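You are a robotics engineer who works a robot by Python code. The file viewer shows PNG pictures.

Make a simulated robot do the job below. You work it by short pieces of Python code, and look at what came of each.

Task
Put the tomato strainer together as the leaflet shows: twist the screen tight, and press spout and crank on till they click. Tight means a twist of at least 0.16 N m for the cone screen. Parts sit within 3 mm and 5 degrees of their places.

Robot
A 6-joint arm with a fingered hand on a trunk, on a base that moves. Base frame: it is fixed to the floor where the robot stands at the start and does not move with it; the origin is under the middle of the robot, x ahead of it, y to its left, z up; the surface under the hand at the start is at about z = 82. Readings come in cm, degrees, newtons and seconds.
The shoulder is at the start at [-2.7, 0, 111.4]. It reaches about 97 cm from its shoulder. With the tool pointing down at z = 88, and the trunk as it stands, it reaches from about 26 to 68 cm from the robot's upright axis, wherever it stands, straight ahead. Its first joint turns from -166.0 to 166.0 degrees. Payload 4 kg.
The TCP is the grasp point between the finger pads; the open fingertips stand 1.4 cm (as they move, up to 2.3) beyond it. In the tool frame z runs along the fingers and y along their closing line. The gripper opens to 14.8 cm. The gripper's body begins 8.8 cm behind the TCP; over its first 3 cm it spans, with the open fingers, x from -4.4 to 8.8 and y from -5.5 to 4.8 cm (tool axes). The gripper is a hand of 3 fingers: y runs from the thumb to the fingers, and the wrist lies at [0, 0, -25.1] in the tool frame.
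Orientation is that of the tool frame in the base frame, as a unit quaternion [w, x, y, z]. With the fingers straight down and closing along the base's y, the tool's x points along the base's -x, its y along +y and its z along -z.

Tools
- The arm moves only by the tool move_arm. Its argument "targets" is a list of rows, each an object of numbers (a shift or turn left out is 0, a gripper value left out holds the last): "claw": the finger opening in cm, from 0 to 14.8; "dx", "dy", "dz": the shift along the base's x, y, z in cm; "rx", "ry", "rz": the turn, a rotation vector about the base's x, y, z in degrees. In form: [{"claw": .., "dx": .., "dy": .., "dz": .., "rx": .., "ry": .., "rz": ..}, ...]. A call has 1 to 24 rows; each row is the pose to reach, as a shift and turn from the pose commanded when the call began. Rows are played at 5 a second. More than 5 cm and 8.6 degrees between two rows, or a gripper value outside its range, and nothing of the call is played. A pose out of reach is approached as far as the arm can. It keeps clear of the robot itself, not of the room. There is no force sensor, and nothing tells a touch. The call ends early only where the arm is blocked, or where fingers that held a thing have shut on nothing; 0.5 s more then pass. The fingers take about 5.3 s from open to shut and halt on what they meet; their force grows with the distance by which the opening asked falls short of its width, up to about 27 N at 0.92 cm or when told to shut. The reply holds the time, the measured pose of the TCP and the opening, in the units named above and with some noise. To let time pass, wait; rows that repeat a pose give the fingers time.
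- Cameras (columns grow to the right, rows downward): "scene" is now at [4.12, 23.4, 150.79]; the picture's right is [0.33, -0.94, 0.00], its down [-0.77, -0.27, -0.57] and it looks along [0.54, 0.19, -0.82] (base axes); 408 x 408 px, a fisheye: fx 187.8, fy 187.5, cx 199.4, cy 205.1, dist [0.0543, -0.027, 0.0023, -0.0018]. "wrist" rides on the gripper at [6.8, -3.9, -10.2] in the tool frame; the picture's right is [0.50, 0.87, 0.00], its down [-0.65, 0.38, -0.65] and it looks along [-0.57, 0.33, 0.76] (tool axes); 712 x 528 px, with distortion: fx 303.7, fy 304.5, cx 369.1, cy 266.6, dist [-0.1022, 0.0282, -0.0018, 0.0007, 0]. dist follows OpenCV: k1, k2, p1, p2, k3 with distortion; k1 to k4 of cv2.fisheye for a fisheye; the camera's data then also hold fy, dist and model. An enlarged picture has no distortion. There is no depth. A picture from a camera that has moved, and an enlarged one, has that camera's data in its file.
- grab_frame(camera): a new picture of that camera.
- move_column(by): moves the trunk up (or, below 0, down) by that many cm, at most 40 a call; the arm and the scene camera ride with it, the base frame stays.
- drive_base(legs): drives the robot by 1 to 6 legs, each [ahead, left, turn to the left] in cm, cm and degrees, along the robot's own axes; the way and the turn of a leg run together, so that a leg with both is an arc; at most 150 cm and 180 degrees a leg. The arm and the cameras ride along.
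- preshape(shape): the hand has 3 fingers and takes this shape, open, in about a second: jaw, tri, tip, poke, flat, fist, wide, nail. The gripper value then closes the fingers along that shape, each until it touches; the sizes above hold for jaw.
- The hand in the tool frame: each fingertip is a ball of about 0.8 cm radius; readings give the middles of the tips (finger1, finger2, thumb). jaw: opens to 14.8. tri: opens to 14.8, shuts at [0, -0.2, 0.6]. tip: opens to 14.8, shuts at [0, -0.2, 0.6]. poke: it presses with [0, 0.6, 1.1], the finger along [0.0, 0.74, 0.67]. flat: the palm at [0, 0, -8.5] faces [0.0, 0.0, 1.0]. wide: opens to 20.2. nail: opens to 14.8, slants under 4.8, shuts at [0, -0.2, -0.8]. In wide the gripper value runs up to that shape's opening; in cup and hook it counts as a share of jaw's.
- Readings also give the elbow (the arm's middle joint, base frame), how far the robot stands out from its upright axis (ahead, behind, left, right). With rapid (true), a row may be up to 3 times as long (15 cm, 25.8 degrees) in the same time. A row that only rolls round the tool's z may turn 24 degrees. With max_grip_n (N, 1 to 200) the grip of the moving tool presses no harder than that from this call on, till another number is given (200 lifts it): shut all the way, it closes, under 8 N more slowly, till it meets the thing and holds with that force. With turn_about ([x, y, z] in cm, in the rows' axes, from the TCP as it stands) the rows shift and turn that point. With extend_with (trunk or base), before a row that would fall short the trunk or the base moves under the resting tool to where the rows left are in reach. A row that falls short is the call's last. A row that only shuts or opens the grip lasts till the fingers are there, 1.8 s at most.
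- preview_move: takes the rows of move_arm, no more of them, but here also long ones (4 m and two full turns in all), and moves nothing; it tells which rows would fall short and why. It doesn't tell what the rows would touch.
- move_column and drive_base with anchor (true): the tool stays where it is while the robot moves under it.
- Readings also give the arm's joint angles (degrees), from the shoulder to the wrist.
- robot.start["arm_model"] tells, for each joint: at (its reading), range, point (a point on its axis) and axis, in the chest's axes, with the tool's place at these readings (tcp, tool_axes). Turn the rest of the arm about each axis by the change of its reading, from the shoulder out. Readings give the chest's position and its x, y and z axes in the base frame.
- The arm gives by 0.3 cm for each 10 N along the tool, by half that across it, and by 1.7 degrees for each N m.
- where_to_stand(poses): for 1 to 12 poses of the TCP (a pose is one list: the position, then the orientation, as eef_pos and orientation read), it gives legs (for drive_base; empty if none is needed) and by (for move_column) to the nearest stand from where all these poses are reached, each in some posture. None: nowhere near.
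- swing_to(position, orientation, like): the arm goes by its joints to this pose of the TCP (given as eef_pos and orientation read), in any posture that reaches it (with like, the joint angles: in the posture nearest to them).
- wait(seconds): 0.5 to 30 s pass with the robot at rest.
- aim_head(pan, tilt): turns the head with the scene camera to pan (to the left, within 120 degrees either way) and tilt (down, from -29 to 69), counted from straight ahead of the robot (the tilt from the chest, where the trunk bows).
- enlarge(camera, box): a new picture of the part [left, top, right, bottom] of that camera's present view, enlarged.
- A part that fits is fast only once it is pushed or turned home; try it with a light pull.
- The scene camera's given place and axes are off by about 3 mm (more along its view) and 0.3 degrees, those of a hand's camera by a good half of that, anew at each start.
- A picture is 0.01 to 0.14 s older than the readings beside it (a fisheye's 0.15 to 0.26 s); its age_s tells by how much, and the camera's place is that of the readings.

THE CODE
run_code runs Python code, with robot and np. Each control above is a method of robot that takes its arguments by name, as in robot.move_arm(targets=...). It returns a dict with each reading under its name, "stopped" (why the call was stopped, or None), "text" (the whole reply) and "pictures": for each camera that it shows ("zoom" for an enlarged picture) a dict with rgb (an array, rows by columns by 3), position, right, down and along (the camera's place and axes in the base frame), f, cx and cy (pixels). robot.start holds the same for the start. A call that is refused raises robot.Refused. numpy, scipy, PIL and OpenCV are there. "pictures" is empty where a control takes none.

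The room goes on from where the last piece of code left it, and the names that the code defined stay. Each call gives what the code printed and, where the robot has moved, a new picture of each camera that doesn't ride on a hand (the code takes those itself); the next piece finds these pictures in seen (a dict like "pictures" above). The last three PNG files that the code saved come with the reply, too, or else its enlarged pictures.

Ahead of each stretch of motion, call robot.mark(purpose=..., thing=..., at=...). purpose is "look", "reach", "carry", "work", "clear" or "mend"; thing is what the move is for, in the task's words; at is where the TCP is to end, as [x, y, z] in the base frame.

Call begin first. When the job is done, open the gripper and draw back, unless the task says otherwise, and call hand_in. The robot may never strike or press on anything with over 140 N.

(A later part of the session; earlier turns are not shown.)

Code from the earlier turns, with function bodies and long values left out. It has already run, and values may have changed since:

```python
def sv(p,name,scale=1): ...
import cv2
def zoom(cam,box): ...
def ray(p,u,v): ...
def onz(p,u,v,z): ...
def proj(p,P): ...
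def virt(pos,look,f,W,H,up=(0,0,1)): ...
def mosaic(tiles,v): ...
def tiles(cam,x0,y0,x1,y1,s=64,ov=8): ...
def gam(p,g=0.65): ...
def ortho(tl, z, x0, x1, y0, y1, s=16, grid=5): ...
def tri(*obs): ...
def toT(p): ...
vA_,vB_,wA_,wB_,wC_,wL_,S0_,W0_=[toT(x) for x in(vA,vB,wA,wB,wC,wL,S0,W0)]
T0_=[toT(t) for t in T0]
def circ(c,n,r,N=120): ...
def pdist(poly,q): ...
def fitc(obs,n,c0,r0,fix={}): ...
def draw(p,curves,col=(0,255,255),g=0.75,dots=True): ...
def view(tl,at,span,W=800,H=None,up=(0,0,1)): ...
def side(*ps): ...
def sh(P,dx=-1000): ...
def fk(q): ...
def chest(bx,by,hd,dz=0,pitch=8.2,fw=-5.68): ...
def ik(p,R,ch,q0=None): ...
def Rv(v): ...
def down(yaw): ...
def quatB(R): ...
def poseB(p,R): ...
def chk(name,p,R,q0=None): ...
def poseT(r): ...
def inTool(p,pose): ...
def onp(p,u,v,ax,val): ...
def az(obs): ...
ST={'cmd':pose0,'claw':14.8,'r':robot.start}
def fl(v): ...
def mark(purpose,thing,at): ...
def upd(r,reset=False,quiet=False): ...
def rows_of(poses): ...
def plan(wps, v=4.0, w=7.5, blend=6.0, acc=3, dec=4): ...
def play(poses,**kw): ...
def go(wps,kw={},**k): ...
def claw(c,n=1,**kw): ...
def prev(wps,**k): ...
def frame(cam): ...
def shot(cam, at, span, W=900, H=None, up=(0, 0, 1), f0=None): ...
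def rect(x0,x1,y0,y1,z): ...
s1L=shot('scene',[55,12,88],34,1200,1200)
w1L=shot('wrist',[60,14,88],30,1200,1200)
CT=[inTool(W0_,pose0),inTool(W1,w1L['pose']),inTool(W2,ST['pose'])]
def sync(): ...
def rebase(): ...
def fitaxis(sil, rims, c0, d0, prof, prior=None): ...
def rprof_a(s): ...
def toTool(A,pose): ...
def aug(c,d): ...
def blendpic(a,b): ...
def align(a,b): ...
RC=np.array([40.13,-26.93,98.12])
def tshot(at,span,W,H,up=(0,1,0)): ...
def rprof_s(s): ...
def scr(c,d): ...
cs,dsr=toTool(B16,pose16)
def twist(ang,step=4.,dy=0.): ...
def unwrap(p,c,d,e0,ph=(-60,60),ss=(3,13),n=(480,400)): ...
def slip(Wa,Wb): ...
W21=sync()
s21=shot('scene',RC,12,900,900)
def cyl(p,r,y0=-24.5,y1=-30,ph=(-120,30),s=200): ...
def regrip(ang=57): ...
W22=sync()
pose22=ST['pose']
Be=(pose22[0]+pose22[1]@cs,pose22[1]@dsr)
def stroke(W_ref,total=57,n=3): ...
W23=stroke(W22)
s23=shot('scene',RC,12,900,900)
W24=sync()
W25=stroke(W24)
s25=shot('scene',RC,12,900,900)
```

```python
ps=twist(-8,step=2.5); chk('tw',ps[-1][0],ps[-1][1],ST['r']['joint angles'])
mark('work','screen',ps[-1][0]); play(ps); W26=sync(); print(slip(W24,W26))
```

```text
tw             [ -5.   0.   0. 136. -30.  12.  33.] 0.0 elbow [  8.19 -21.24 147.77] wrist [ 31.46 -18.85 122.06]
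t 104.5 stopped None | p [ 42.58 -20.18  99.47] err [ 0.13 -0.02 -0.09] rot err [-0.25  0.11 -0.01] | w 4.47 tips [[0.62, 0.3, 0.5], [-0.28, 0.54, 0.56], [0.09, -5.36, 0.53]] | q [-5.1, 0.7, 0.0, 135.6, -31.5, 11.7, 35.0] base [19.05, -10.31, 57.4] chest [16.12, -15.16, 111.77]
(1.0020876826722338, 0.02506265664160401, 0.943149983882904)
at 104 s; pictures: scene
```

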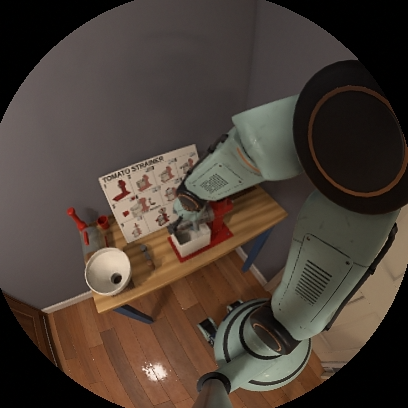

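```python
regrip(62)
W27=sync()
W28=stroke(W27,total=56,n=4)
sv(blendpic(W27,W28),'a.png',2)
s28=shot('scene',RC,12,900,900)
sv({'rgb':np.vstack([cyl(s,3.7) for s in(s25,s28)])},'b.png',1.5)
```

```text
t 106.0 stopped None | p [ 42.47 -20.1   99.57] err [0.03 0.05 0.01] rot err [-0.15 -0.24 -0.01] | w 11.44 tips [[5.33, 3.11, 0.53], [-5.47, 3.11, 0.62], [-0.02, -7.06, 0.63]] | q [-5.2, 0.3, 0.0, 135.6, -31.3, 11.8, 34.9] base [19.05, -10.31, 57.4] chest [16.1, -15.16, 111.77]
t 108.3 stopped None | p [ 42.6  -20.2   96.82] err [ 0.06 -0.04  0.01] rot err [-0.21 -0.22  0.28] | w 11.25 tips [[5.5, 3.11, 0.65], [-5.47, 3.11, 0.62], [-0.05, -6.25, 0.55]] | q [-2.7, 36.0, 0.0, 84.0, -1.9, 87.6, 2.3] base [19.05, -10.31, 57.4] chest [16.11, -15.13, 111.77]
t 113.3 stopped None | p [ 42.57 -20.17  96.77] err [ 0.03 -0.01 -0.04] rot err [-0.18 -0.21  0.03] | w 4.43 tips [[0.51, 0.45, 0.45], [-0.52, 0.51, 0.58], [0.03, -5.42, 0.59]] | q [-2.7, 36.1, 0.0, 83.9, -1.9, 87.7, 2.4] base [19.04, -10.31, 57.4] chest [16.08, -15.15, 111.77]
t 114.7 stopped None | p [ 42.5  -20.2   97.05] err [-0.29 -0.02 -0.36] rot err [-0.38  1.22 -0.27] | w 4.03 tips [[0.53, 0.55, 0.73], [-0.48, 0.56, 0.58], [-0.07, -5.17, 0.48]] | q [-2.9, 27.3, 0.0, 95.0, -2.3, 72.9, 3.8] base [19.05, -10.31, 57.4] chest [16.07, -15.15, 111.77]
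slip (-27.056367432150314, 1.3533834586466165, 0.47413086891174316)
at 115 s; pictures: scene, a.png, b.png
```

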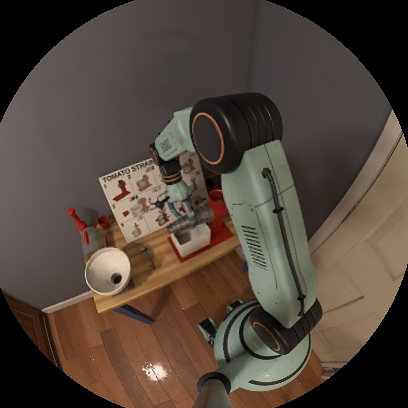

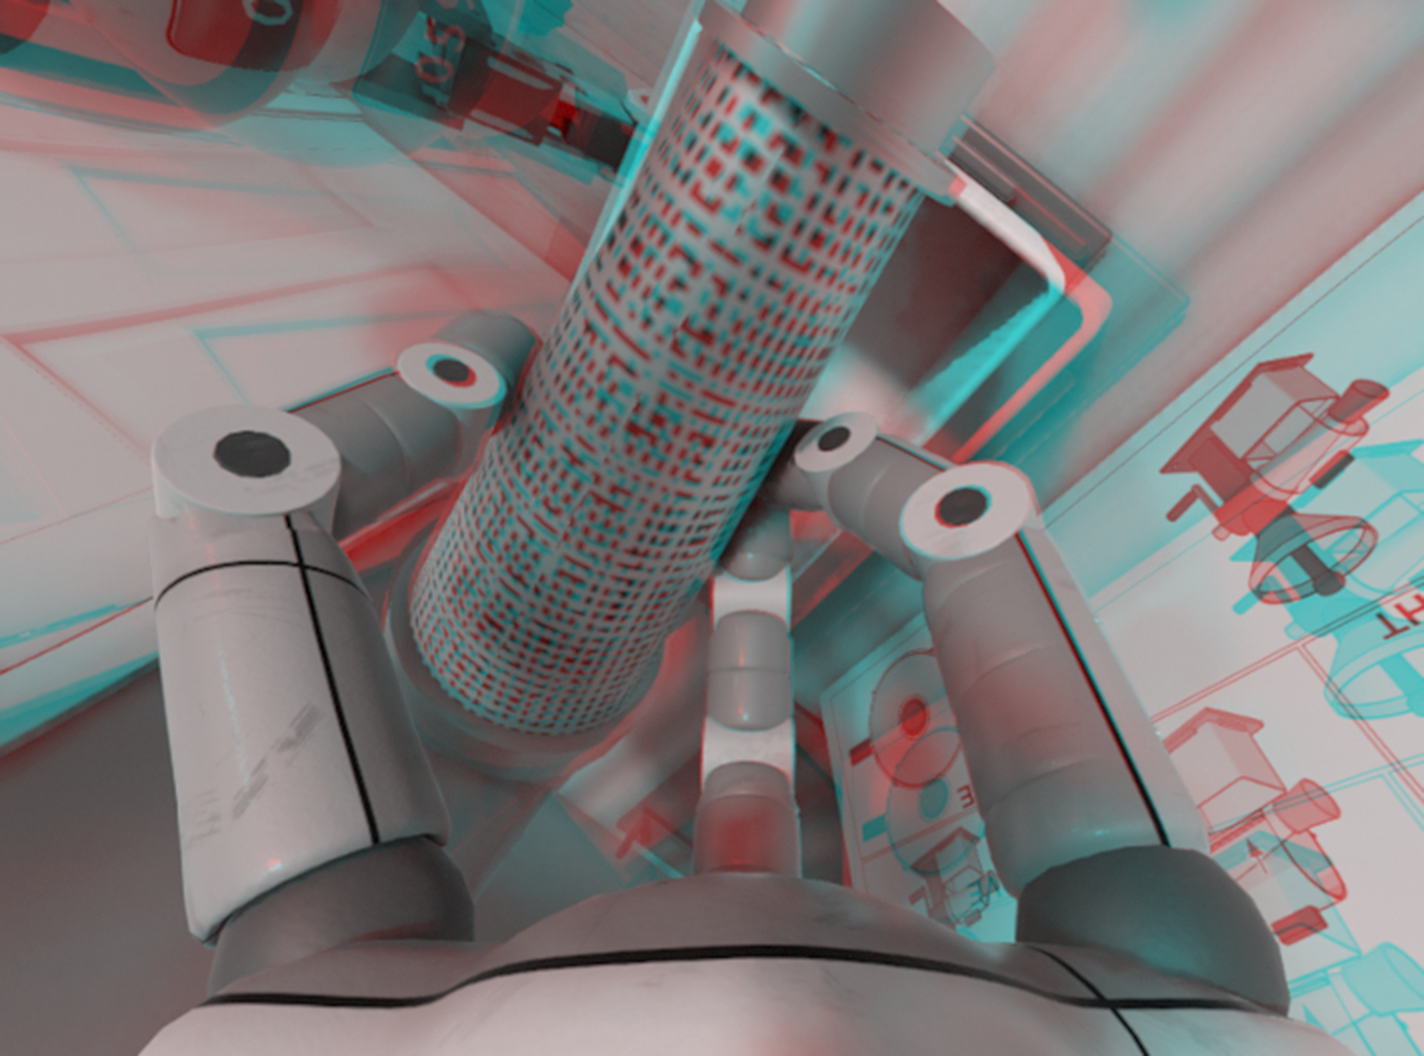

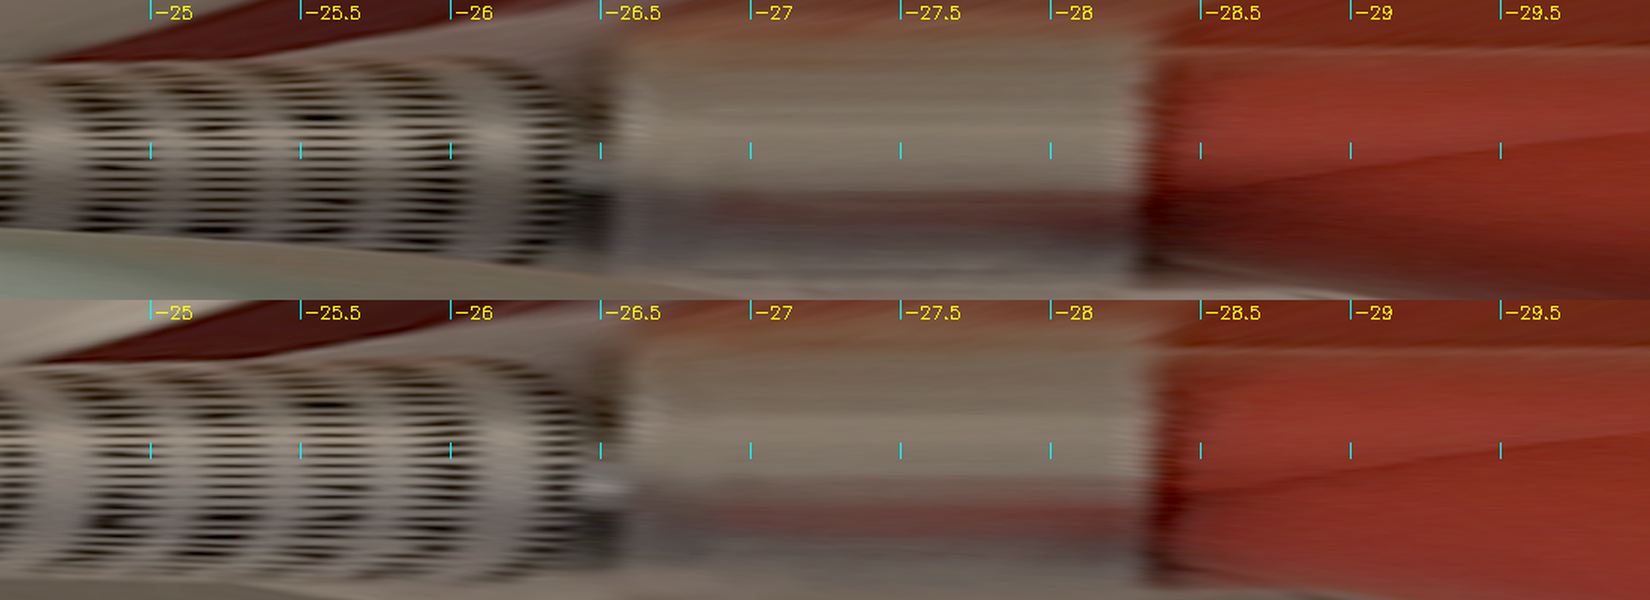

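```python
U=[unwrap(W,[40.13,-28.3,98.1],[0,1,0],[0.2,0,1],ph=(-70,70),n=(560,400)) for W in(W26,W27,W28)]
sv({'rgb':np.clip(np.hstack(U)*150,0,255)},'a.png')
m=cv2.matchTemplate(U[2],U[1][60:340,220:380],cv2.TM_CCOEFF_NORMED); _,mx,_,l=cv2.minMaxLoc(m); print('screen turned',(l[0]-220)/4,mx)
v1=view(T0_,[67,11.5,84.5],9,600); v2=view(s1L['tiles'],[67,11.5,84.5],9,600); v3=view(w1L['tiles'],[67,11.5,84.5],9,600)
sv(side(gam(v1),gam(v2),gam(v3)),'b.png')
u1=view(T0_,[67.5,22,90],10,500,1000); u2=view(s1L['tiles'],[67.5,22,90],10,500,1000); u3=view(w1L['tiles'],[67.5,22,90],10,500,1000)
sv(side(gam(u1),gam(u2),gam(u3)),'c.png')
```

```text
screen turned 1.0 0.8969548344612122
at 115 s; pictures: a.png, b.png, c.png
```

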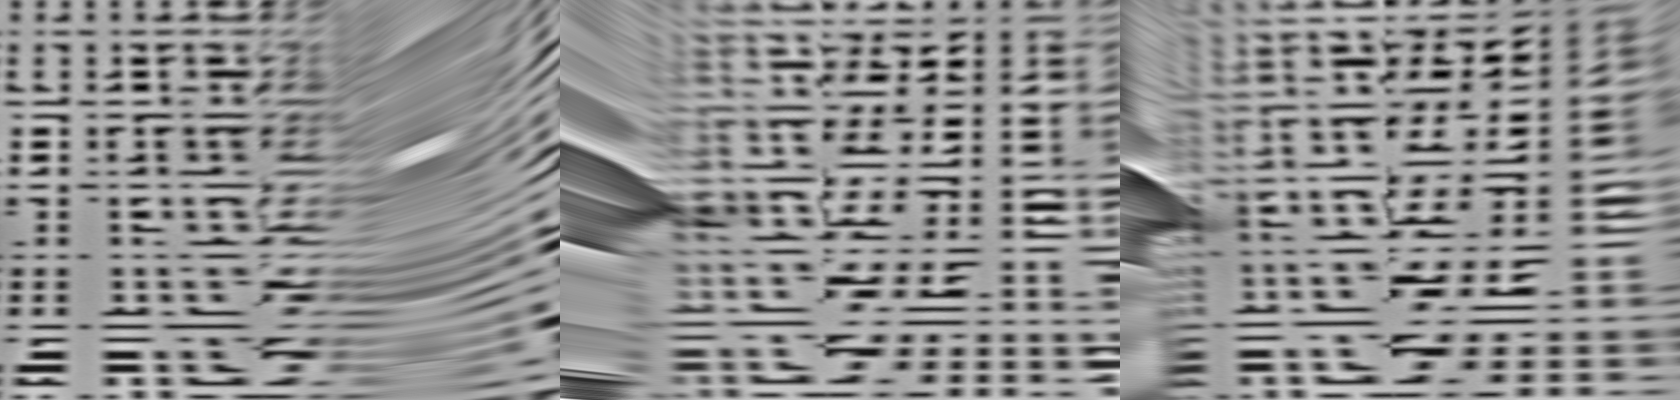

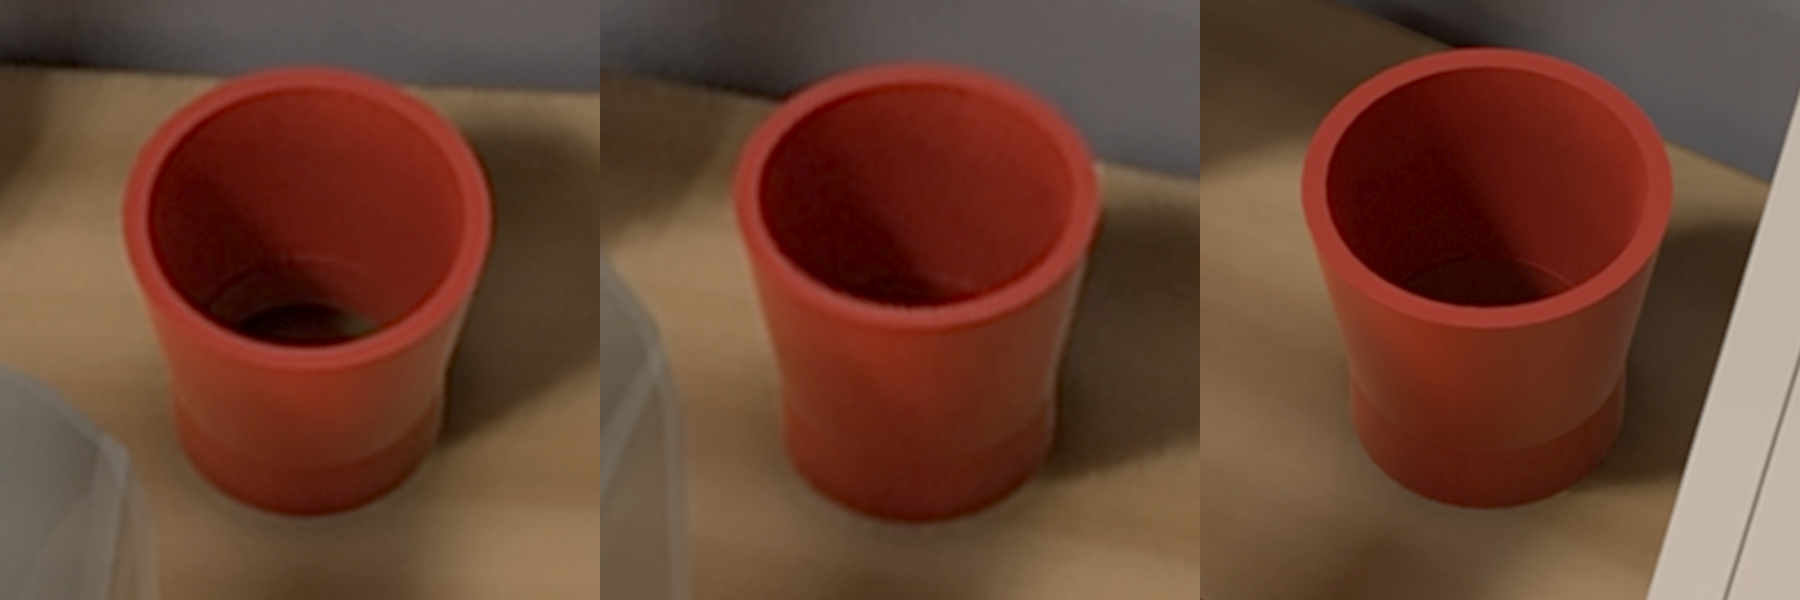

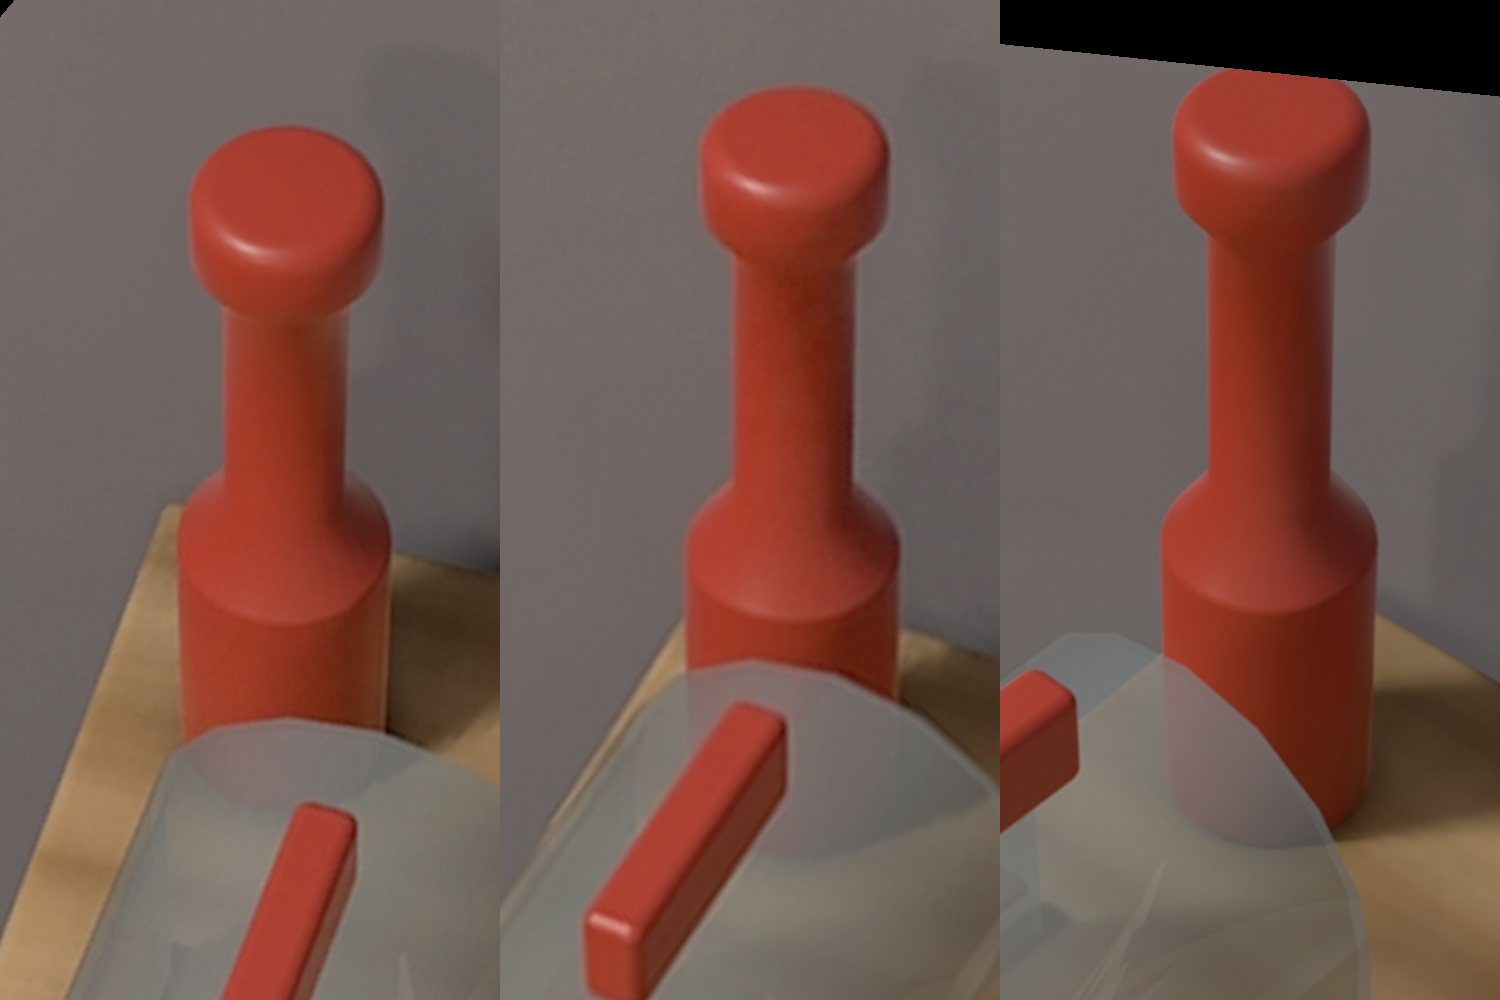

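```python
top=fitc([(v1,[(122,215),(175,108),(308,66),(440,108),(494,215),(440,323),(308,369),(175,323)]),(v2,sh([(735,195),(790,100),(917,62),(1045,100),(1100,195),(1045,290),(917,329),(790,290)],-600)),(v3,sh([(1301,185),(1357,87),(1487,47),(1617,87),(1673,185),(1617,287),(1487,328),(1357,287)],-1200))],[0,0,1],[67,11.5,87],2.7); print(top)
bot=fitc([(v1,[(180,440),(220,490),(308,517),(395,490),(436,440)]),(v2,sh([(786,450),(830,498),(917,522),(1005,498),(1048,450)],-600)),(v3,sh([(1358,432),(1400,484),(1487,508),(1574,484),(1617,432)],-1200))],[0,0,1],[67,11.5,82],2.1); print(bot)
wst=fitc([(v3,sh([(1360,390),(1400,430),(1487,452),(1574,428),(1615,388)],-1200))],[0,0,1],[67,11.5,83.3],2.1,{0:bot[0][0],1:bot[0][1]}); print(wst)
print('pusher top',*tri((u1,287,186),(u2,295,139),(u3,272,116)))
print('pusher shoulder',fitc([(u1,[(178,545),(210,600),(285,624),(360,600),(392,545)]),(u2,sh([(686,545),(718,598),(793,618),(868,598),(900,545)],-500)),(u3,sh([(1161,540),(1192,592),(1270,613),(1346,592),(1378,540)],-1000))],[0,0,1],[67.5,22,89],2.1))
print('pusher bottom',fitc([(u3,sh([(1170,790),(1200,828),(1270,848),(1340,826),(1368,785)],-1000))],[0,0,1],[67.5,22,82],2.1,{2:82}))
print('handle far',*tri((u1,328,811),(u2,262,710),(u3,54,683)))
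print('handle near',*tri((vA_,558,444),(u2,114,918),(w1L,(1137-960)/.8,417/.8)))
g1=view(T0_,[54,17.5,88],20,800,900); g3=view(w1L['tiles'],[54,17.5,88],20,800,900); sv(side(gam(g1),gam(g3)),'a.png')
```

```text
(array([66.42, 11.28, 87.6 ,  2.69]), 8.03951984975237)
(array([66.39, 11.27, 82.67,  2.06]), 7.339430931182799)
(array([66.39, 11.27, 84.31,  2.11]), 3.928307754754147)
pusher top [67.11 21.09 99.86] [0.11, 0.22, 0.13]
pusher shoulder (array([67.03, 21.03, 89.71,  2.15]), 5.253444999804487)
pusher bottom (array([67.78, 21.71, 82.  ,  2.18]), 0.0746206833021453)
handle far [57.44 17.65 95.23] [0.11, 0.23, 0.15]
handle near [51.85 17.89 95.34] [0.07, 0.17, 0.11]
at 115 s; pictures: a.png
```

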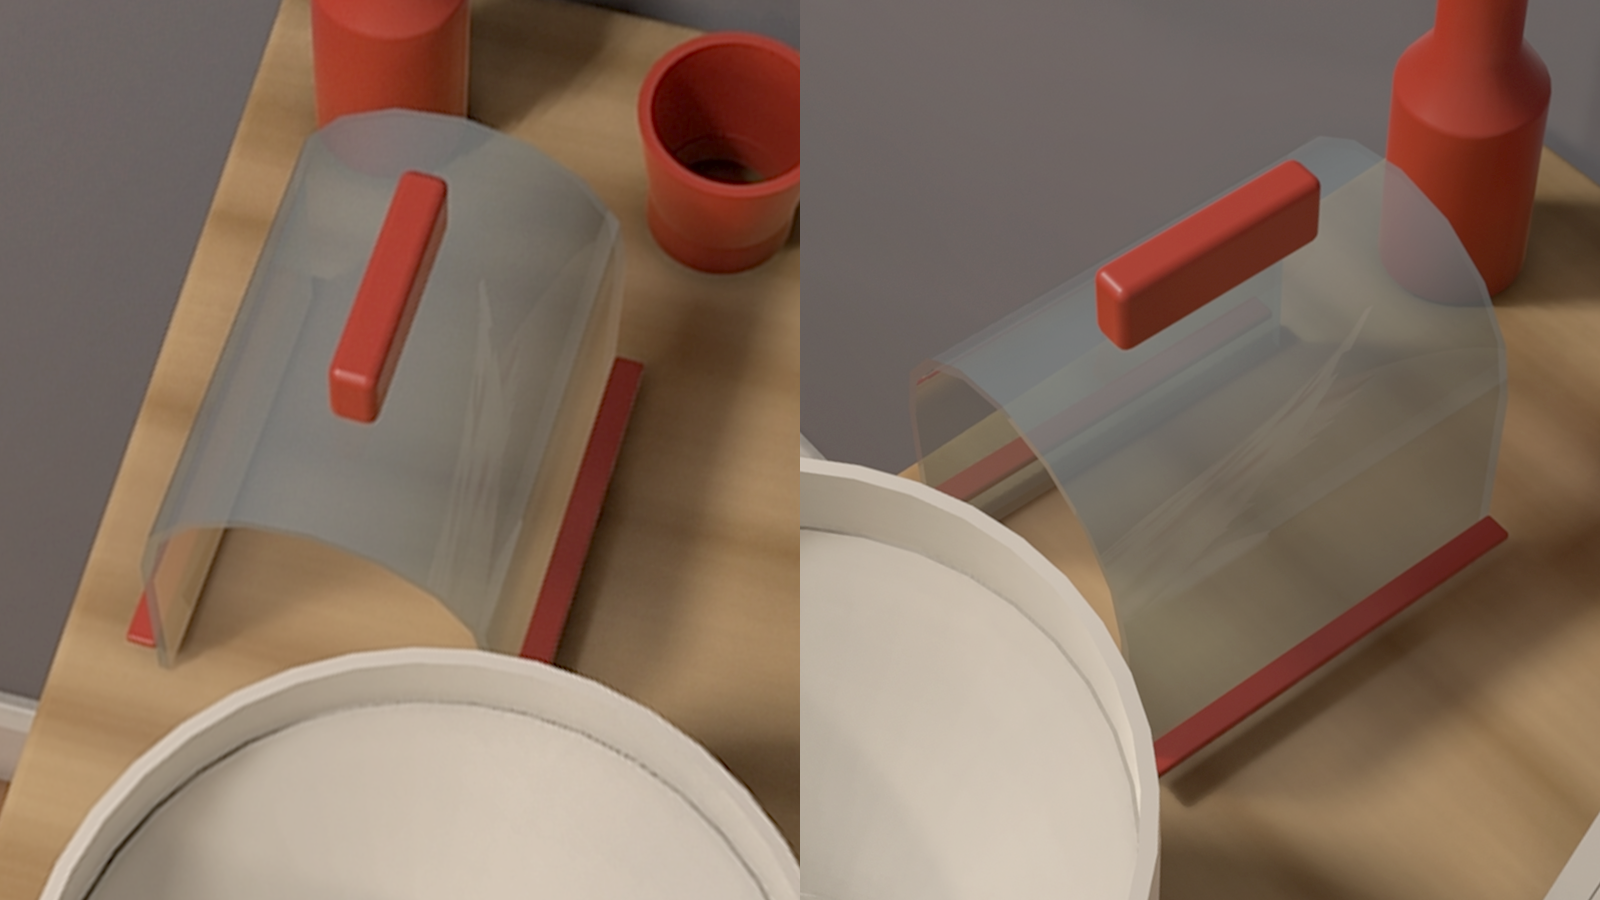

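```python
from scipy.spatial import cKDTree
camT=dict(CT[0])
for k in('position','right','down','along'): camT[k]=np.mean([g[k] for g in CT],0)
print(camT['position'])
for r_,a,b in[(8.2,(309,302),(270,453)),(5.32,(447,367),(256,453)),(4.09,(505,390),(304,455))]:
    print(r_,onp(camT,a[0]/2,a[1]/2,0,0.85),onp(camT,b[0]/2,b[1]/2,0,0.9))
Q=Rv([0,0,-120]); c2={k:(Q@v if k in('position','right','down','along') else v) for k,v in camT.items()}
for r_,a,b in[(8.2,(1172,305),(1222,454)),(5.4,(1074,341),(1214,455)),(1.2,(873,423),(1026,485)),(0.57,(832,436),(967,500))]:
    print(r_,onp(c2,a[0]/2,a[1]/2,0,0.85),onp(c2,b[0]/2,b[1]/2,0,0.9))
def hand(opening):
    r=opening/2+0.8; S=[]
    rd=np.interp(r,[0.6,4.1,5.3,8.2],[2.0,5.0,5.9,8.1]); rm=np.interp(r,[0.6,4.1,5.3,8.2],[4.9,6.9,7.3,7.2])
    for a in np.radians([30,150,270]):
        e=np.array([np.cos(a),np.sin(a),0]); J=[e*r+[0,0,.6],e*rd+[0,0,-1.2],e*rm+[0,0,-4.2],e*3.5+[0,0,-8.8]]
        for i,rad in enumerate((.85,.95,1.05)):
            S+=[np.r_[J[i]+(J[i+1]-J[i])*t,rad] for t in np.linspace(0,1,5)]
        S+=[np.r_[J[2],1.25],np.r_[e*2.7+[0,0,-10.5],2.4],np.r_[e*2.2+[0,0,-13],2.4]]
    S+=[[0,0,-16,3.3],[0,0,-18,3.3],[0,0,-20.5,4.2],[0,0,-25.1,5.8],[7.3,-4.2,-11,1.9],[5,-2.9,-11.5,1.2]]
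    return np.array(S,float)
def cloud_rev(c,prof,ax=(0,0,1)):
    h=np.array([a for a,b in prof]); rr=np.array([b for a,b in prof]); ax=np.array(ax,float)
    return np.vstack([circ(np.array(c)+ax*t,ax,np.interp(t,h,rr),60) for t in np.arange(h[0],h[-1]+.01,0.3)])
def sheet(a,b,c,n=60): 
    a,b,c=map(np.array,(a,b,c)); return np.array([a+(b-a)*s+(c-a)*t for s in np.linspace(0,1,n) for t in np.linspace(0,1,n)])
OB={}
OB['leaflet']=np.vstack([sheet([52.7,4.2,82],[52.7,-38.3,82],[66.6,4.2,109.2],100),sheet([72,4.2,82],[72,-38.3,82],[66.6,4.2,109.2],100)])
OB['pusher']=cloud_rev([67.7,21.6,82],[(0,2.2),(7,2.2),(8.5,1.2),(14.5,1.2),(15.3,1.8),(17.3,1.8)])
arch=[(17.9+4.7*np.cos(t),88.3+4.7*np.sin(t)) for t in np.linspace(0,np.pi,30)]+[(17.9+s*4.7,z) for s in(-1,1) for z in np.arange(82,88.3,.4)]+[(12.3,83.6),(23.5,83.6)]
OB['guard']=np.vstack([np.array([[x,y,z] for x in np.linspace(49.3,60.8,30) for y,z in arch]),sheet([52,17.3,95],[58,17.3,95],[52,18.6,95],12)])
OB['hopper']=cloud_rev([37.8,12.7,82],[(0,5),(1,3.2),(5,3),(11.7,8.45),(13.2,8.45)])
OB['body']=np.vstack([cloud_rev([40.13,-36.7,98.1],[(0,3.3),(8.3,3.3),(8.4,3.75),(10.1,3.75),(10.2,3.25),(23,1.7),(23.1,2.1),(23.4,2.1),(23.5,1.7),(24.7,1.7)],(0,1,0)),cloud_rev([40.15,-31.65,82],[(0,3),(22.5,3.2)])])
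OB['tub']=np.vstack([rect(35.15,45.15,-26.65,-13.65,z) for z in np.arange(83,92.9,.5)])
KD={k:cKDTree(v) for k,v in OB.items()}
def clear(p,R,op,skip=()):
    H=hand(op); X=H[:,:3]@R.T+p; d={k:float((t.query(X)[0]-H[:,3]).min()) for k,t in KD.items() if k not in skip}
    d['back']=float((73.8-X[:,0]-H[:,3]).min()); d['right']=float((X[:,1]+70.5-H[:,3]).min())
    if 'table' not in skip: d['table']=float((X[:,2]-82-H[:,3]).min())
    return d
def rd(d): return {k:round(v,1) for k,v in d.items() if v<5}
def lean(az,t): return Rv(np.array([-np.sin(np.radians(az)),np.cos(np.radians(az)),0])*t)
SP=np.array([67.0,11.5,82.0]); res=[]
for azm in range(150,271,10):
    for yaw in range(-180,180,5):
        R=lean(azm,15)@down(yaw); p=SP+[0,0,2.8]-R[:,2]*0.6
        m=min(min(clear(p+[0,0,h],R,6.6,('table',)).values()) for h in(0,3,6,9,12)); res.append((round(m,2),azm,yaw))
print(sorted(res)[::-1][:25])
```

```text
[  6.72  -3.99 -10.31]
8.2 [ 0.85 -8.11 -1.5 ] [ 0.9  -6.85 -4.74]
5.32 [ 0.85 -5.92 -1.55] [ 0.9  -6.96 -4.82]
4.09 [ 0.85 -4.99 -1.46] [ 0.9  -6.55 -4.57]
8.2 [ 0.85 -9.18  1.06] [ 0.9  -7.74 -3.05]
5.4 [ 0.85 -7.35  1.34] [ 0.9  -7.65 -3.01]
1.2 [ 0.85 -2.94  1.71] [ 0.9  -5.08 -2.04]
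0.57 [ 0.85 -1.94  1.95] [ 0.9  -4.09 -1.83]
[(0.71, 190, -175), (0.69, 200, -180), (0.69, 190, -180), (0.69, 180, -175), (0.62, 200, -55), (0.62, 200, -175), (0.56, 210, -60), (0.53, 180, -170), (0.52, 170, -170), (0.51, 210, -65), (0.49, 210, -55), (0.49, 210, -175), (0.49, 190, 175), (0.49, 190, -170), (0.46, 200, -60), (0.46, 170, -175), (0.45, 210, -180), (0.45, 190, -50), (0.45, 160, -170), (0.4, 200, -50), (0.4, 200, -170), (0.39, 180, -180), (0.35, 200, 175), (0.35, 180, -45), (0.35, 180, -165)]
at 115 s; pictures: none, as the robot has not moved
```

```python
q0=ST['r']['joint angles']
for azm,yaw,t,hh in[(200,-55,15,2.8),(205,-58,15,3.1),(205,-58,13,3.1),(200,65,15,2.8),(200,60,13,3.1)]:
    R=lean(azm,t)@down(yaw); p=SP+[0,0,hh]-R[:,2]*0.6
    print(azm,yaw,t,[rd(clear(p+[0,0,h],R,6.4,('table',))) for h in(0,4,8,12)])
    q=chk('pick',p,R,[-28,60,0,45,-10,55,0])
    m=np.array([np.cos(np.radians(azm)),np.sin(np.radians(azm)),0]); A=np.stack([m,[0,0,1],np.cross(m,[0,0,1])],1)
    for spin in(0,-20):
        B=Rv([0,spin,0])@np.stack([[0,0,1],[0,1,0],np.cross([0,0,1],[0,1,0])],1); M=B@A.T
        for y in(-13.3,-11):
            P2=np.array([40.13,y,98.1])+M@(p-SP); chk('  place',P2,M@R,[-40,35,0,95,70,80,20]); print('     ',rd(clear(P2,M@R,4.2)))
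```

```text
200 -55 15 [{'leaflet': 1.6, 'pusher': 1.3, 'guard': 0.7, 'back': 0.7}, {'leaflet': 2.5, 'pusher': 2.1, 'guard': 2.8, 'back': 0.7}, {'leaflet': 1.8, 'pusher': 1.5, 'guard': 4.7, 'back': 0.7}, {'leaflet': 2.0, 'pusher': 2.5, 'back': 0.7}]
pick           [-27.  62.   0.  47.  -7.  50.  -5.] 0.0 elbow [ 31.72  -6.01 121.15] wrist [ 60.75   9.23 109.59]
  place        [-41. 123.   0. -69.  79. 230.  49.] 0.0 elbow [17.39 -2.6  84.59] wrist [ 40.13  14.29 104.75]
      {'hopper': 2.9, 'body': 0.6, 'tub': 4.3}
  place        [-42. 122.   0. -65.  80. 229.  52.] 0.0 elbow [17.47 -1.43 85.51] wrist [ 40.13  16.59 104.75]
      {'hopper': 2.1, 'body': 2.5}
  place        [-42.  45.   0.  97. -54.  99. -16.] 0.0 elbow [ 23.72  -1.94 131.65] wrist [ 37.85  14.29 104.35]
      {'hopper': 2.8, 'body': 0.6, 'tub': 4.3}
  place        [-44.  47.   0.  93. -53. 101. -17.] 0.0 elbow [ 23.47  -0.8  130.79] wrist [ 37.85  16.59 104.35]
      {'hopper': 2.0, 'body': 2.5}
205 -58 15 [{'leaflet': 1.2, 'pusher': 1.4, 'guard': 1.0, 'back': 0.8}, {'leaflet': 2.3, 'pusher': 1.9, 'guard': 3.1, 'back': 0.8}, {'leaflet': 2.0, 'pusher': 1.3, 'guard': 4.6, 'back': 0.8}, {'leaflet': 2.3, 'pusher': 2.6, 'back': 0.8}]
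pick           [-26.  61.   0.  47.  -5.  49.  -4.] 0.0 elbow [ 31.79  -6.31 121.37] wrist [ 60.97   8.69 109.89]
  place        [-41.  46.   0.  93. -50. 102. -30.] 0.0 elbow [ 24.44  -2.1  130.9 ] wrist [ 40.13  14.59 104.75]
      {'hopper': 3.1, 'body': 0.7, 'tub': 4.7}
  place        [-43.  48.   0.  89. -49. 104. -31.] 0.0 elbow [ 24.22  -0.95 129.99] wrist [ 40.13  16.89 104.75]
      {'hopper': 2.3, 'body': 2.8}
  place        [-42.  45.   0.  97. -54. 100.  -9.] 0.0 elbow [ 23.69  -1.79 131.54] wrist [ 37.85  14.59 104.35]
      {'hopper': 2.5, 'body': 0.7, 'tub': 4.4}
  place        [-44.  47.   0.  93. -53. 102. -10.] 0.0 elbow [ 23.44  -0.65 130.68] wrist [ 37.85  16.89 104.35]
      {'hopper': 1.6, 'body': 2.8}
205 -58 13 [{'leaflet': 1.0, 'pusher': 1.2, 'guard': 1.0, 'back': 0.6}, {'leaflet': 2.3, 'pusher': 1.8, 'guard': 3.2, 'back': 0.6}, {'leaflet': 2.1, 'pusher': 1.2, 'guard': 4.6, 'back': 0.6}, {'leaflet': 2.4, 'pusher': 2.6, 'back': 0.6}]
pick           [-26.  63.   0.  42.  -5.  54.  -4.] 0.0 elbow [ 32.07  -6.08 120.01] wrist [ 61.76   9.06 110.11]
  place        [-41.  48.   0.  92. -51. 103. -30.] 0.0 elbow [ 24.67  -1.76 130.25] wrist [ 40.13  14.81 103.88]
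      {'hopper': 2.6, 'body': 0.8, 'tub': 4.6}
  place        [-43.  49.   0.  88. -50. 105. -31.] 0.0 elbow [ 24.42  -0.62 129.33] wrist [ 40.13  17.11 103.88]
      {'hopper': 1.9, 'body': 2.9}
  place        [-42.  47.   0.  95. -54. 101.  -9.] 0.0 elbow [ 24.02  -1.47 130.8 ] wrist [ 38.15  14.81 103.53]
      {'hopper': 2.0, 'body': 0.8, 'tub': 4.4}
  place        [-44.  48.   0.  92. -53. 104. -10.] 0.0 elbow [ 23.75  -0.34 129.93] wrist [ 38.15  17.11 103.53]
      {'hopper': 1.2, 'body': 2.9}
200 65 15 [{'leaflet': 1.6, 'pusher': 1.3, 'guard': 2.8, 'back': 0.7}, {'leaflet': 1.1, 'pusher': 2.1, 'guard': 3.2, 'back': 0.7}, {'leaflet': -0.7, 'pusher': 1.5, 'guard': 4.7, 'back': 0.7}, {'leaflet': -1.2, 'pusher': 2.5, 'back': 0.7}]
pick           [ -27.   62.    0.   47.   -7.   50. -125.] 0.0 elbow [ 31.72  -6.01 121.15] wrist [ 60.75   9.23 109.59]
  place        [-41. 123.   0. -69.  79. 230. -71.] 0.0 elbow [17.39 -2.6  84.59] wrist [ 40.13  14.29 104.75]
      {'hopper': 2.9, 'body': 0.6, 'tub': 4.3}
  place        [-42. 122.   0. -65.  80. 229. -68.] 0.0 elbow [17.47 -1.43 85.51] wrist [ 40.13  16.59 104.75]
      {'hopper': 2.1, 'body': 2.5}
  place        [-42. 126.   0. -73.  79. 234. -52.] 0.0 elbow [15.88 -2.76 83.5 ] wrist [ 37.86  14.29 104.35]
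      {'hopper': 2.8, 'body': 0.6, 'tub': 4.3}
  place        [-44. 124.   0. -69.  79. 232. -50.] 0.0 elbow [15.97 -1.59 84.38] wrist [ 37.86  16.59 104.35]
      {'hopper': 2.0, 'body': 2.5}
200 60 13 [{'leaflet': 1.4, 'pusher': 1.0, 'guard': 3.1, 'back': 0.7}, {'leaflet': 0.6, 'pusher': 1.6, 'guard': 3.7, 'back': 0.7}, {'leaflet': -1.2, 'pusher': 1.0, 'guard': 4.5, 'back': 0.7}, {'leaflet': -0.8, 'pusher': 2.4, 'back': 0.7}]
pick           [ -26.   64.    0.   42.   -6.   54. -121.] 0.0 elbow [ 31.97  -5.84 119.95] wrist [ 61.57   9.53 110.11]
  place        [-41.  48.   0.  92. 129. 257.  27.] 0.0 elbow [ 24.68  -1.76 130.24] wrist [ 40.13  14.81 103.87]
      {'hopper': 2.5, 'body': 0.8, 'tub': 4.6}
  place        [-43.  49.   0.  88. 130. 255.  26.] 0.0 elbow [ 24.43  -0.62 129.32] wrist [ 40.13  17.11 103.87]
      {'hopper': 1.8, 'body': 2.9}
  place        [-42. 126.   0. -71.  78. 234. -47.] 0.0 elbow [15.82 -2.73 83.48] wrist [ 38.16  14.81 103.53]
      {'hopper': 2.1, 'body': 0.8, 'tub': 4.4}
  place        [-44. 124.   0. -67.  78. 232. -45.] 0.0 elbow [15.94 -1.56 84.39] wrist [ 38.16  17.11 103.53]
      {'hopper': 1.3, 'body': 2.9}
at 115 s; pictures: none, as the robot has not moved
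```

```python
def pathclear(ps,op=None,skip=(),first=0):
    out={}
    for i,(p,R,c) in enumerate(ps):
        if i<first: continue
        for k,v in clear(p,R,op if op is not None else c,skip).items():
            if k not in out or v<out[k][0]: out[k]=(round(v,1),i)
    print({k:v for k,v in out.items() if v[0]<6}); return min(v[0] for v in out.values())
Rp=lean(205,15)@down(-58); Pp=SP+[0,0,3.0]-Rp[:,2]*0.6
p,R=ST['cmd']; ST['claw']=11
wps=[(p-R[:,2]*7,R,11),([46,-7,108],Rv([0,8,0])@down(-80),9),([55,12,107],Rp,6.6),(Pp+[-1,0,15],Rp,6.6),(Pp+[-0.2,0,6.5],Rp,6.6)]
ps=plan(wps,v=3.8,acc=3,dec=5); print(len(ps)); m=pathclear(ps,first=2); prev(wps)
if m>0.5:
    mark('clear','screen',p-R[:,2]*7); claw(11.0)
    mark('reach','spout',Pp); play(ps)
    W29=sync(); pose29=ST['pose']; w29=shot('wrist',SP+[0,0,3],16,1000,1000,up=(1,0,0))
    sv(draw(w29,[circ(SP,[0,0,1],2.1),circ(SP+[0,0,5],[0,0,1],2.72)]),'a.png'); sv(gam(W29),'b.png',2)
```

```text
19
{'leaflet': (2.0, 16), 'pusher': (1.4, 17), 'guard': (4.0, 18), 'body': (4.4, 2), 'back': (0.9, 18)}
18 rows
every row is in reach
fingertips at the last pose, as now bent (base frame): [[25.9, 62.9, 91.5], [26.9, 63.0, 91.7], [26.3, 57.3, 90.2]]
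t 116.2 stopped None | p [ 42.76 -20.15  97.48] err [-0.02  0.03  0.07] rot err [-0.24  0.05 -0.09] | w 11.56 tips [[5.47, 3.05, 0.63], [-5.44, 3.1, 0.62], [0.0, -7.13, 0.67]] | q [-3.0, 26.5, 0.0, 95.4, -2.5, 72.1, 3.7] base [19.05, -10.31, 57.4] chest [16.1, -15.16, 111.77]
t 120.4 stopped None | p [66.7  11.41 92.07] err [ 0.04 -0.02 -0.01] rot err [-0.34 -0.16 -0.04] | w 6.58 tips [[3.53, 2.04, 0.55], [-3.44, 2.01, 0.63], [0.06, -4.1, 0.59]] | q [-26.5, 55.9, 0.0, 47.4, -5.2, 54.4, -3.5] base [19.05, -10.31, 57.4] chest [16.1, -15.15, 111.77]
at 120 s; pictures: scene, a.png, b.png
```

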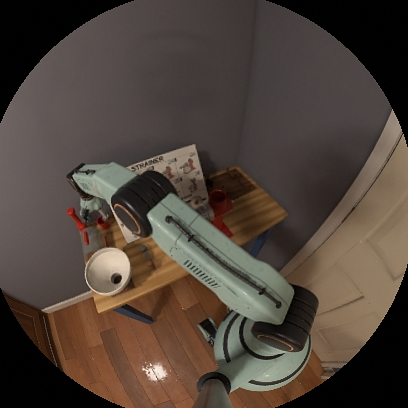

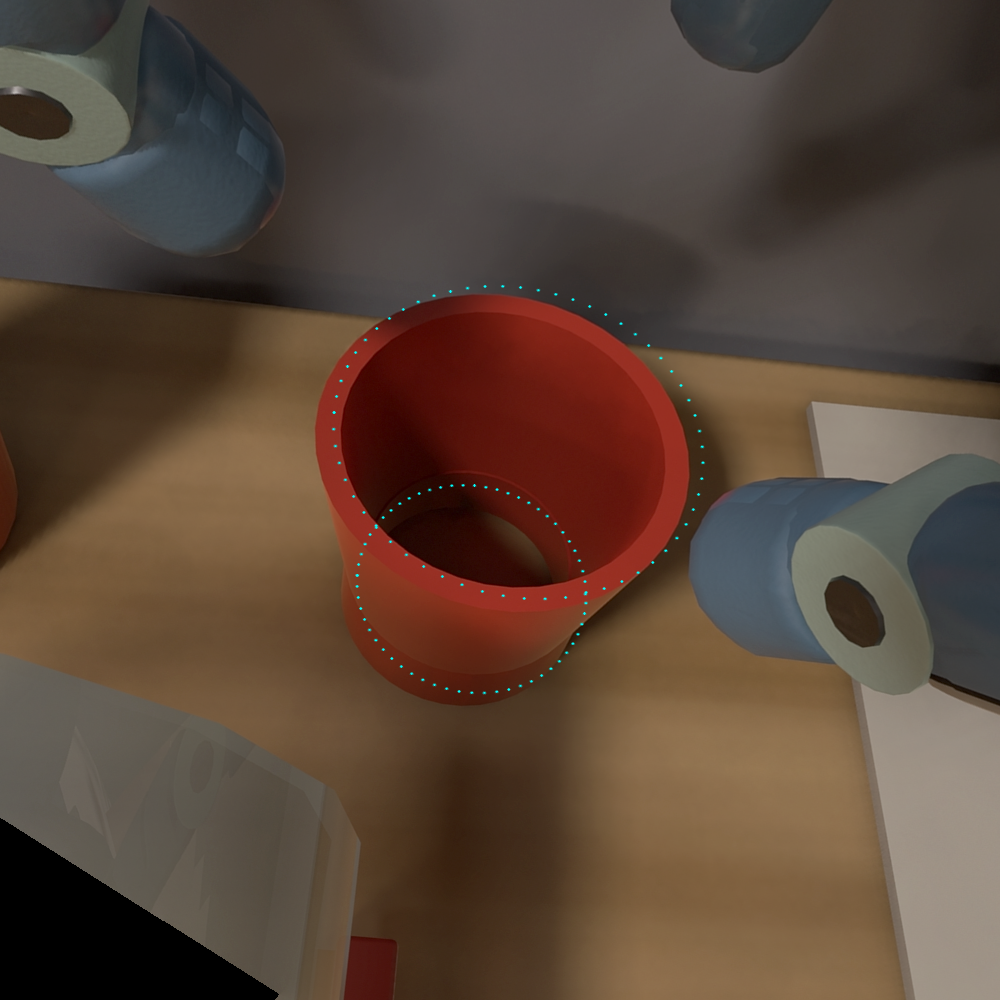

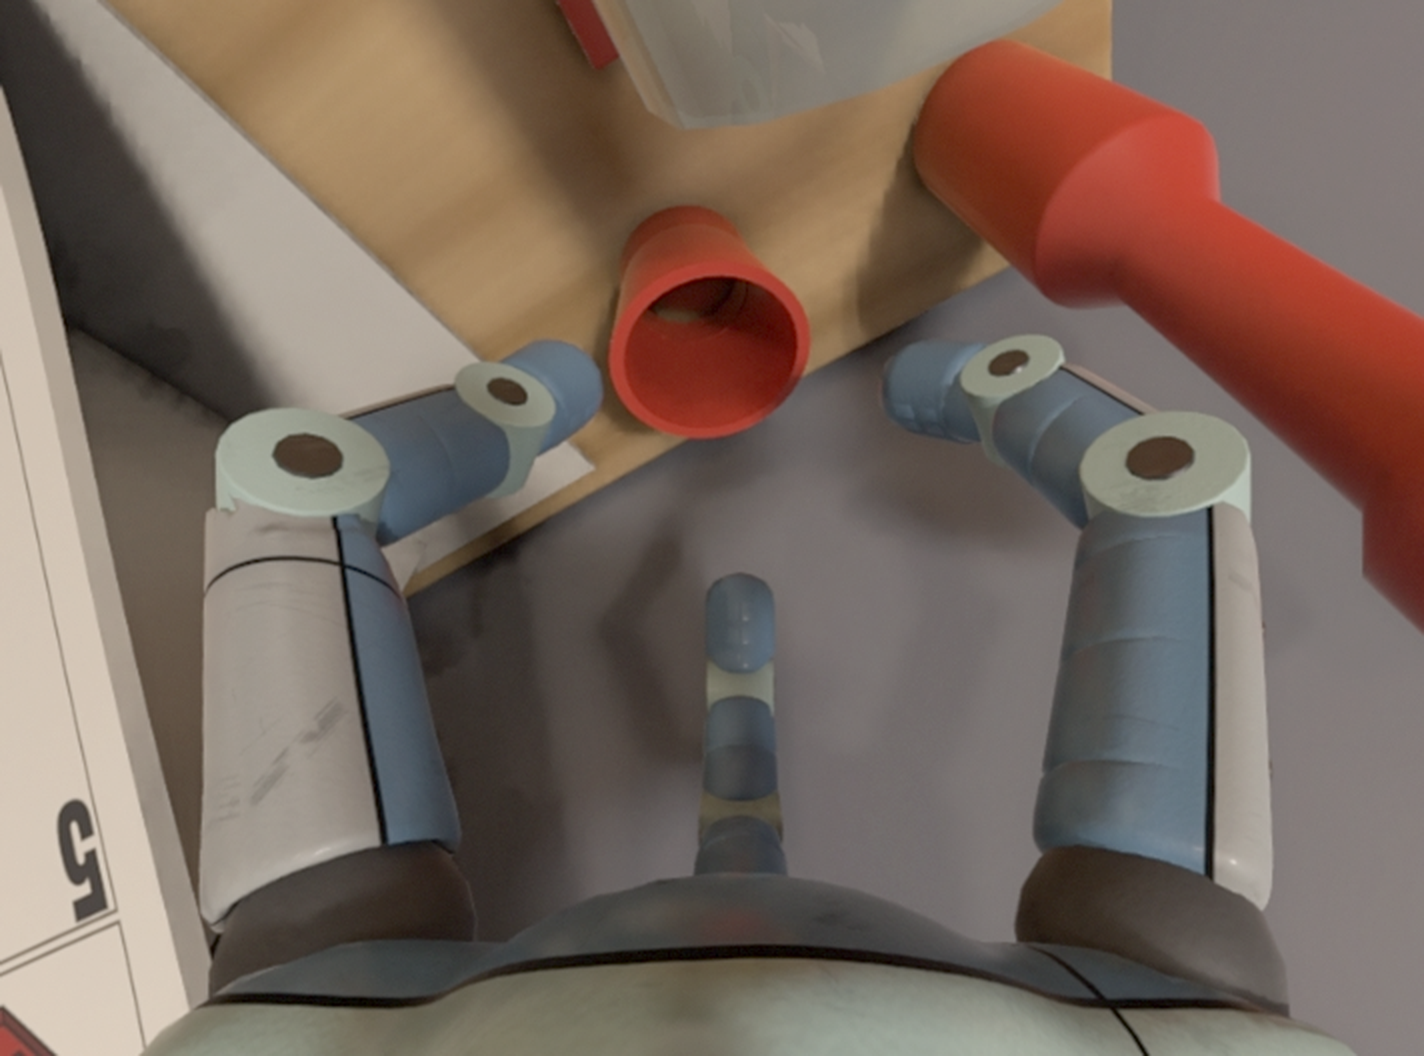

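```python
bot=fitc([(w29,[(344,600),(360,650),(400,688),(465,705),(525,690),(565,652)])],[0,0,1],SP,2.1,{2:82}); print(bot)
top=fitc([(w29,[(316,430),(340,360),(400,313),(485,294),(570,310),(645,360),(688,445),(672,530),(615,590),(525,610),(430,590),(350,525)])],[0,0,1],SP+[0,0,5],2.7,{2:87}); print(top)
pb=fitc([(W29,[(914/2,138/2),(925/2,98/2),(955/2,60/2),(997/2,40/2),(922/2,168/2)])],[0,0,1],[67.7,21.6,82],2.17,{2:82,3:2.17}); print(pb)
print('leaflet base edge',onz(w29,812,403,82.2),onz(w29,915,990,82.2),'ledge',onz(w29,396,939,83.7),'table edge',onz(w29,900,372,82))
SP=np.r_[(bot[0][:2]+top[0][:2])/2,82]; Pp=SP+[0,0,3.0]-Rp[:,2]*0.6; print(SP,rd(clear(Pp,Rp,6.6)))
if np.linalg.norm(bot[0][:2]-top[0][:2])<0.2:
    mark('reach','spout',Pp)
    go([(Pp+[0,0,3.5],Rp),(Pp,Rp)],v=1.5,blend=1)
    claw(0,2,max_grip_n=14)
    W30=sync(); pose30=ST['pose']; w30=shot('wrist',SP+[0,0,3],12,1000,1000,up=(1,0,0))
    sv(draw(w30,[circ(SP,[0,0,1],2.1),circ(SP+[0,0,5],[0,0,1],2.72)]),'a.png')
```

```text
(array([66.77, 11.71, 82.  ,  2.12]), 0.6799872315600026)
(array([66.81, 11.71, 87.  ,  2.72]), 1.2132243416791664)
(array([67.56, 21.87, 82.  ,  2.17]), 0.6237541525100301)
leaflet base edge [71.71  4.4  82.2 ] [60.26  4.34 82.2 ] ledge [60.51 12.75 83.7 ] table edge [72.96  2.11 82.  ]
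[66.79 11.71 82.  ] {'leaflet': 1.4, 'pusher': 1.2, 'guard': 0.8, 'back': 0.9, 'table': 1.1}
7 rows
t 122.1 stopped None | p [66.58 11.65 85.61] err [-0.07  0.01  0.03] rot err [-0.34 -0.16 -0.04] | w 6.58 tips [[3.53, 2.04, 0.55], [-3.44, 2.01, 0.63], [0.06, -4.1, 0.59]] | q [-26.4, 60.9, 0.0, 48.1, -5.5, 48.6, -3.0] base [19.05, -10.31, 57.4] chest [16.1, -15.16, 111.77]
t 123.8 stopped None | p [66.58 11.65 85.66] err [-0.07  0.01  0.08] rot err [-0.34 -0.16 -0.04] | w 4.35 tips [[2.52, 1.38, 0.53], [-2.49, 1.36, 0.52], [-0.05, -2.81, 0.42]] | q [-26.4, 60.8, 0.0, 48.1, -5.5, 48.6, -3.0] base [19.05, -10.31, 57.4] chest [16.1, -15.16, 111.77]
at 124 s; pictures: scene, a.png
```

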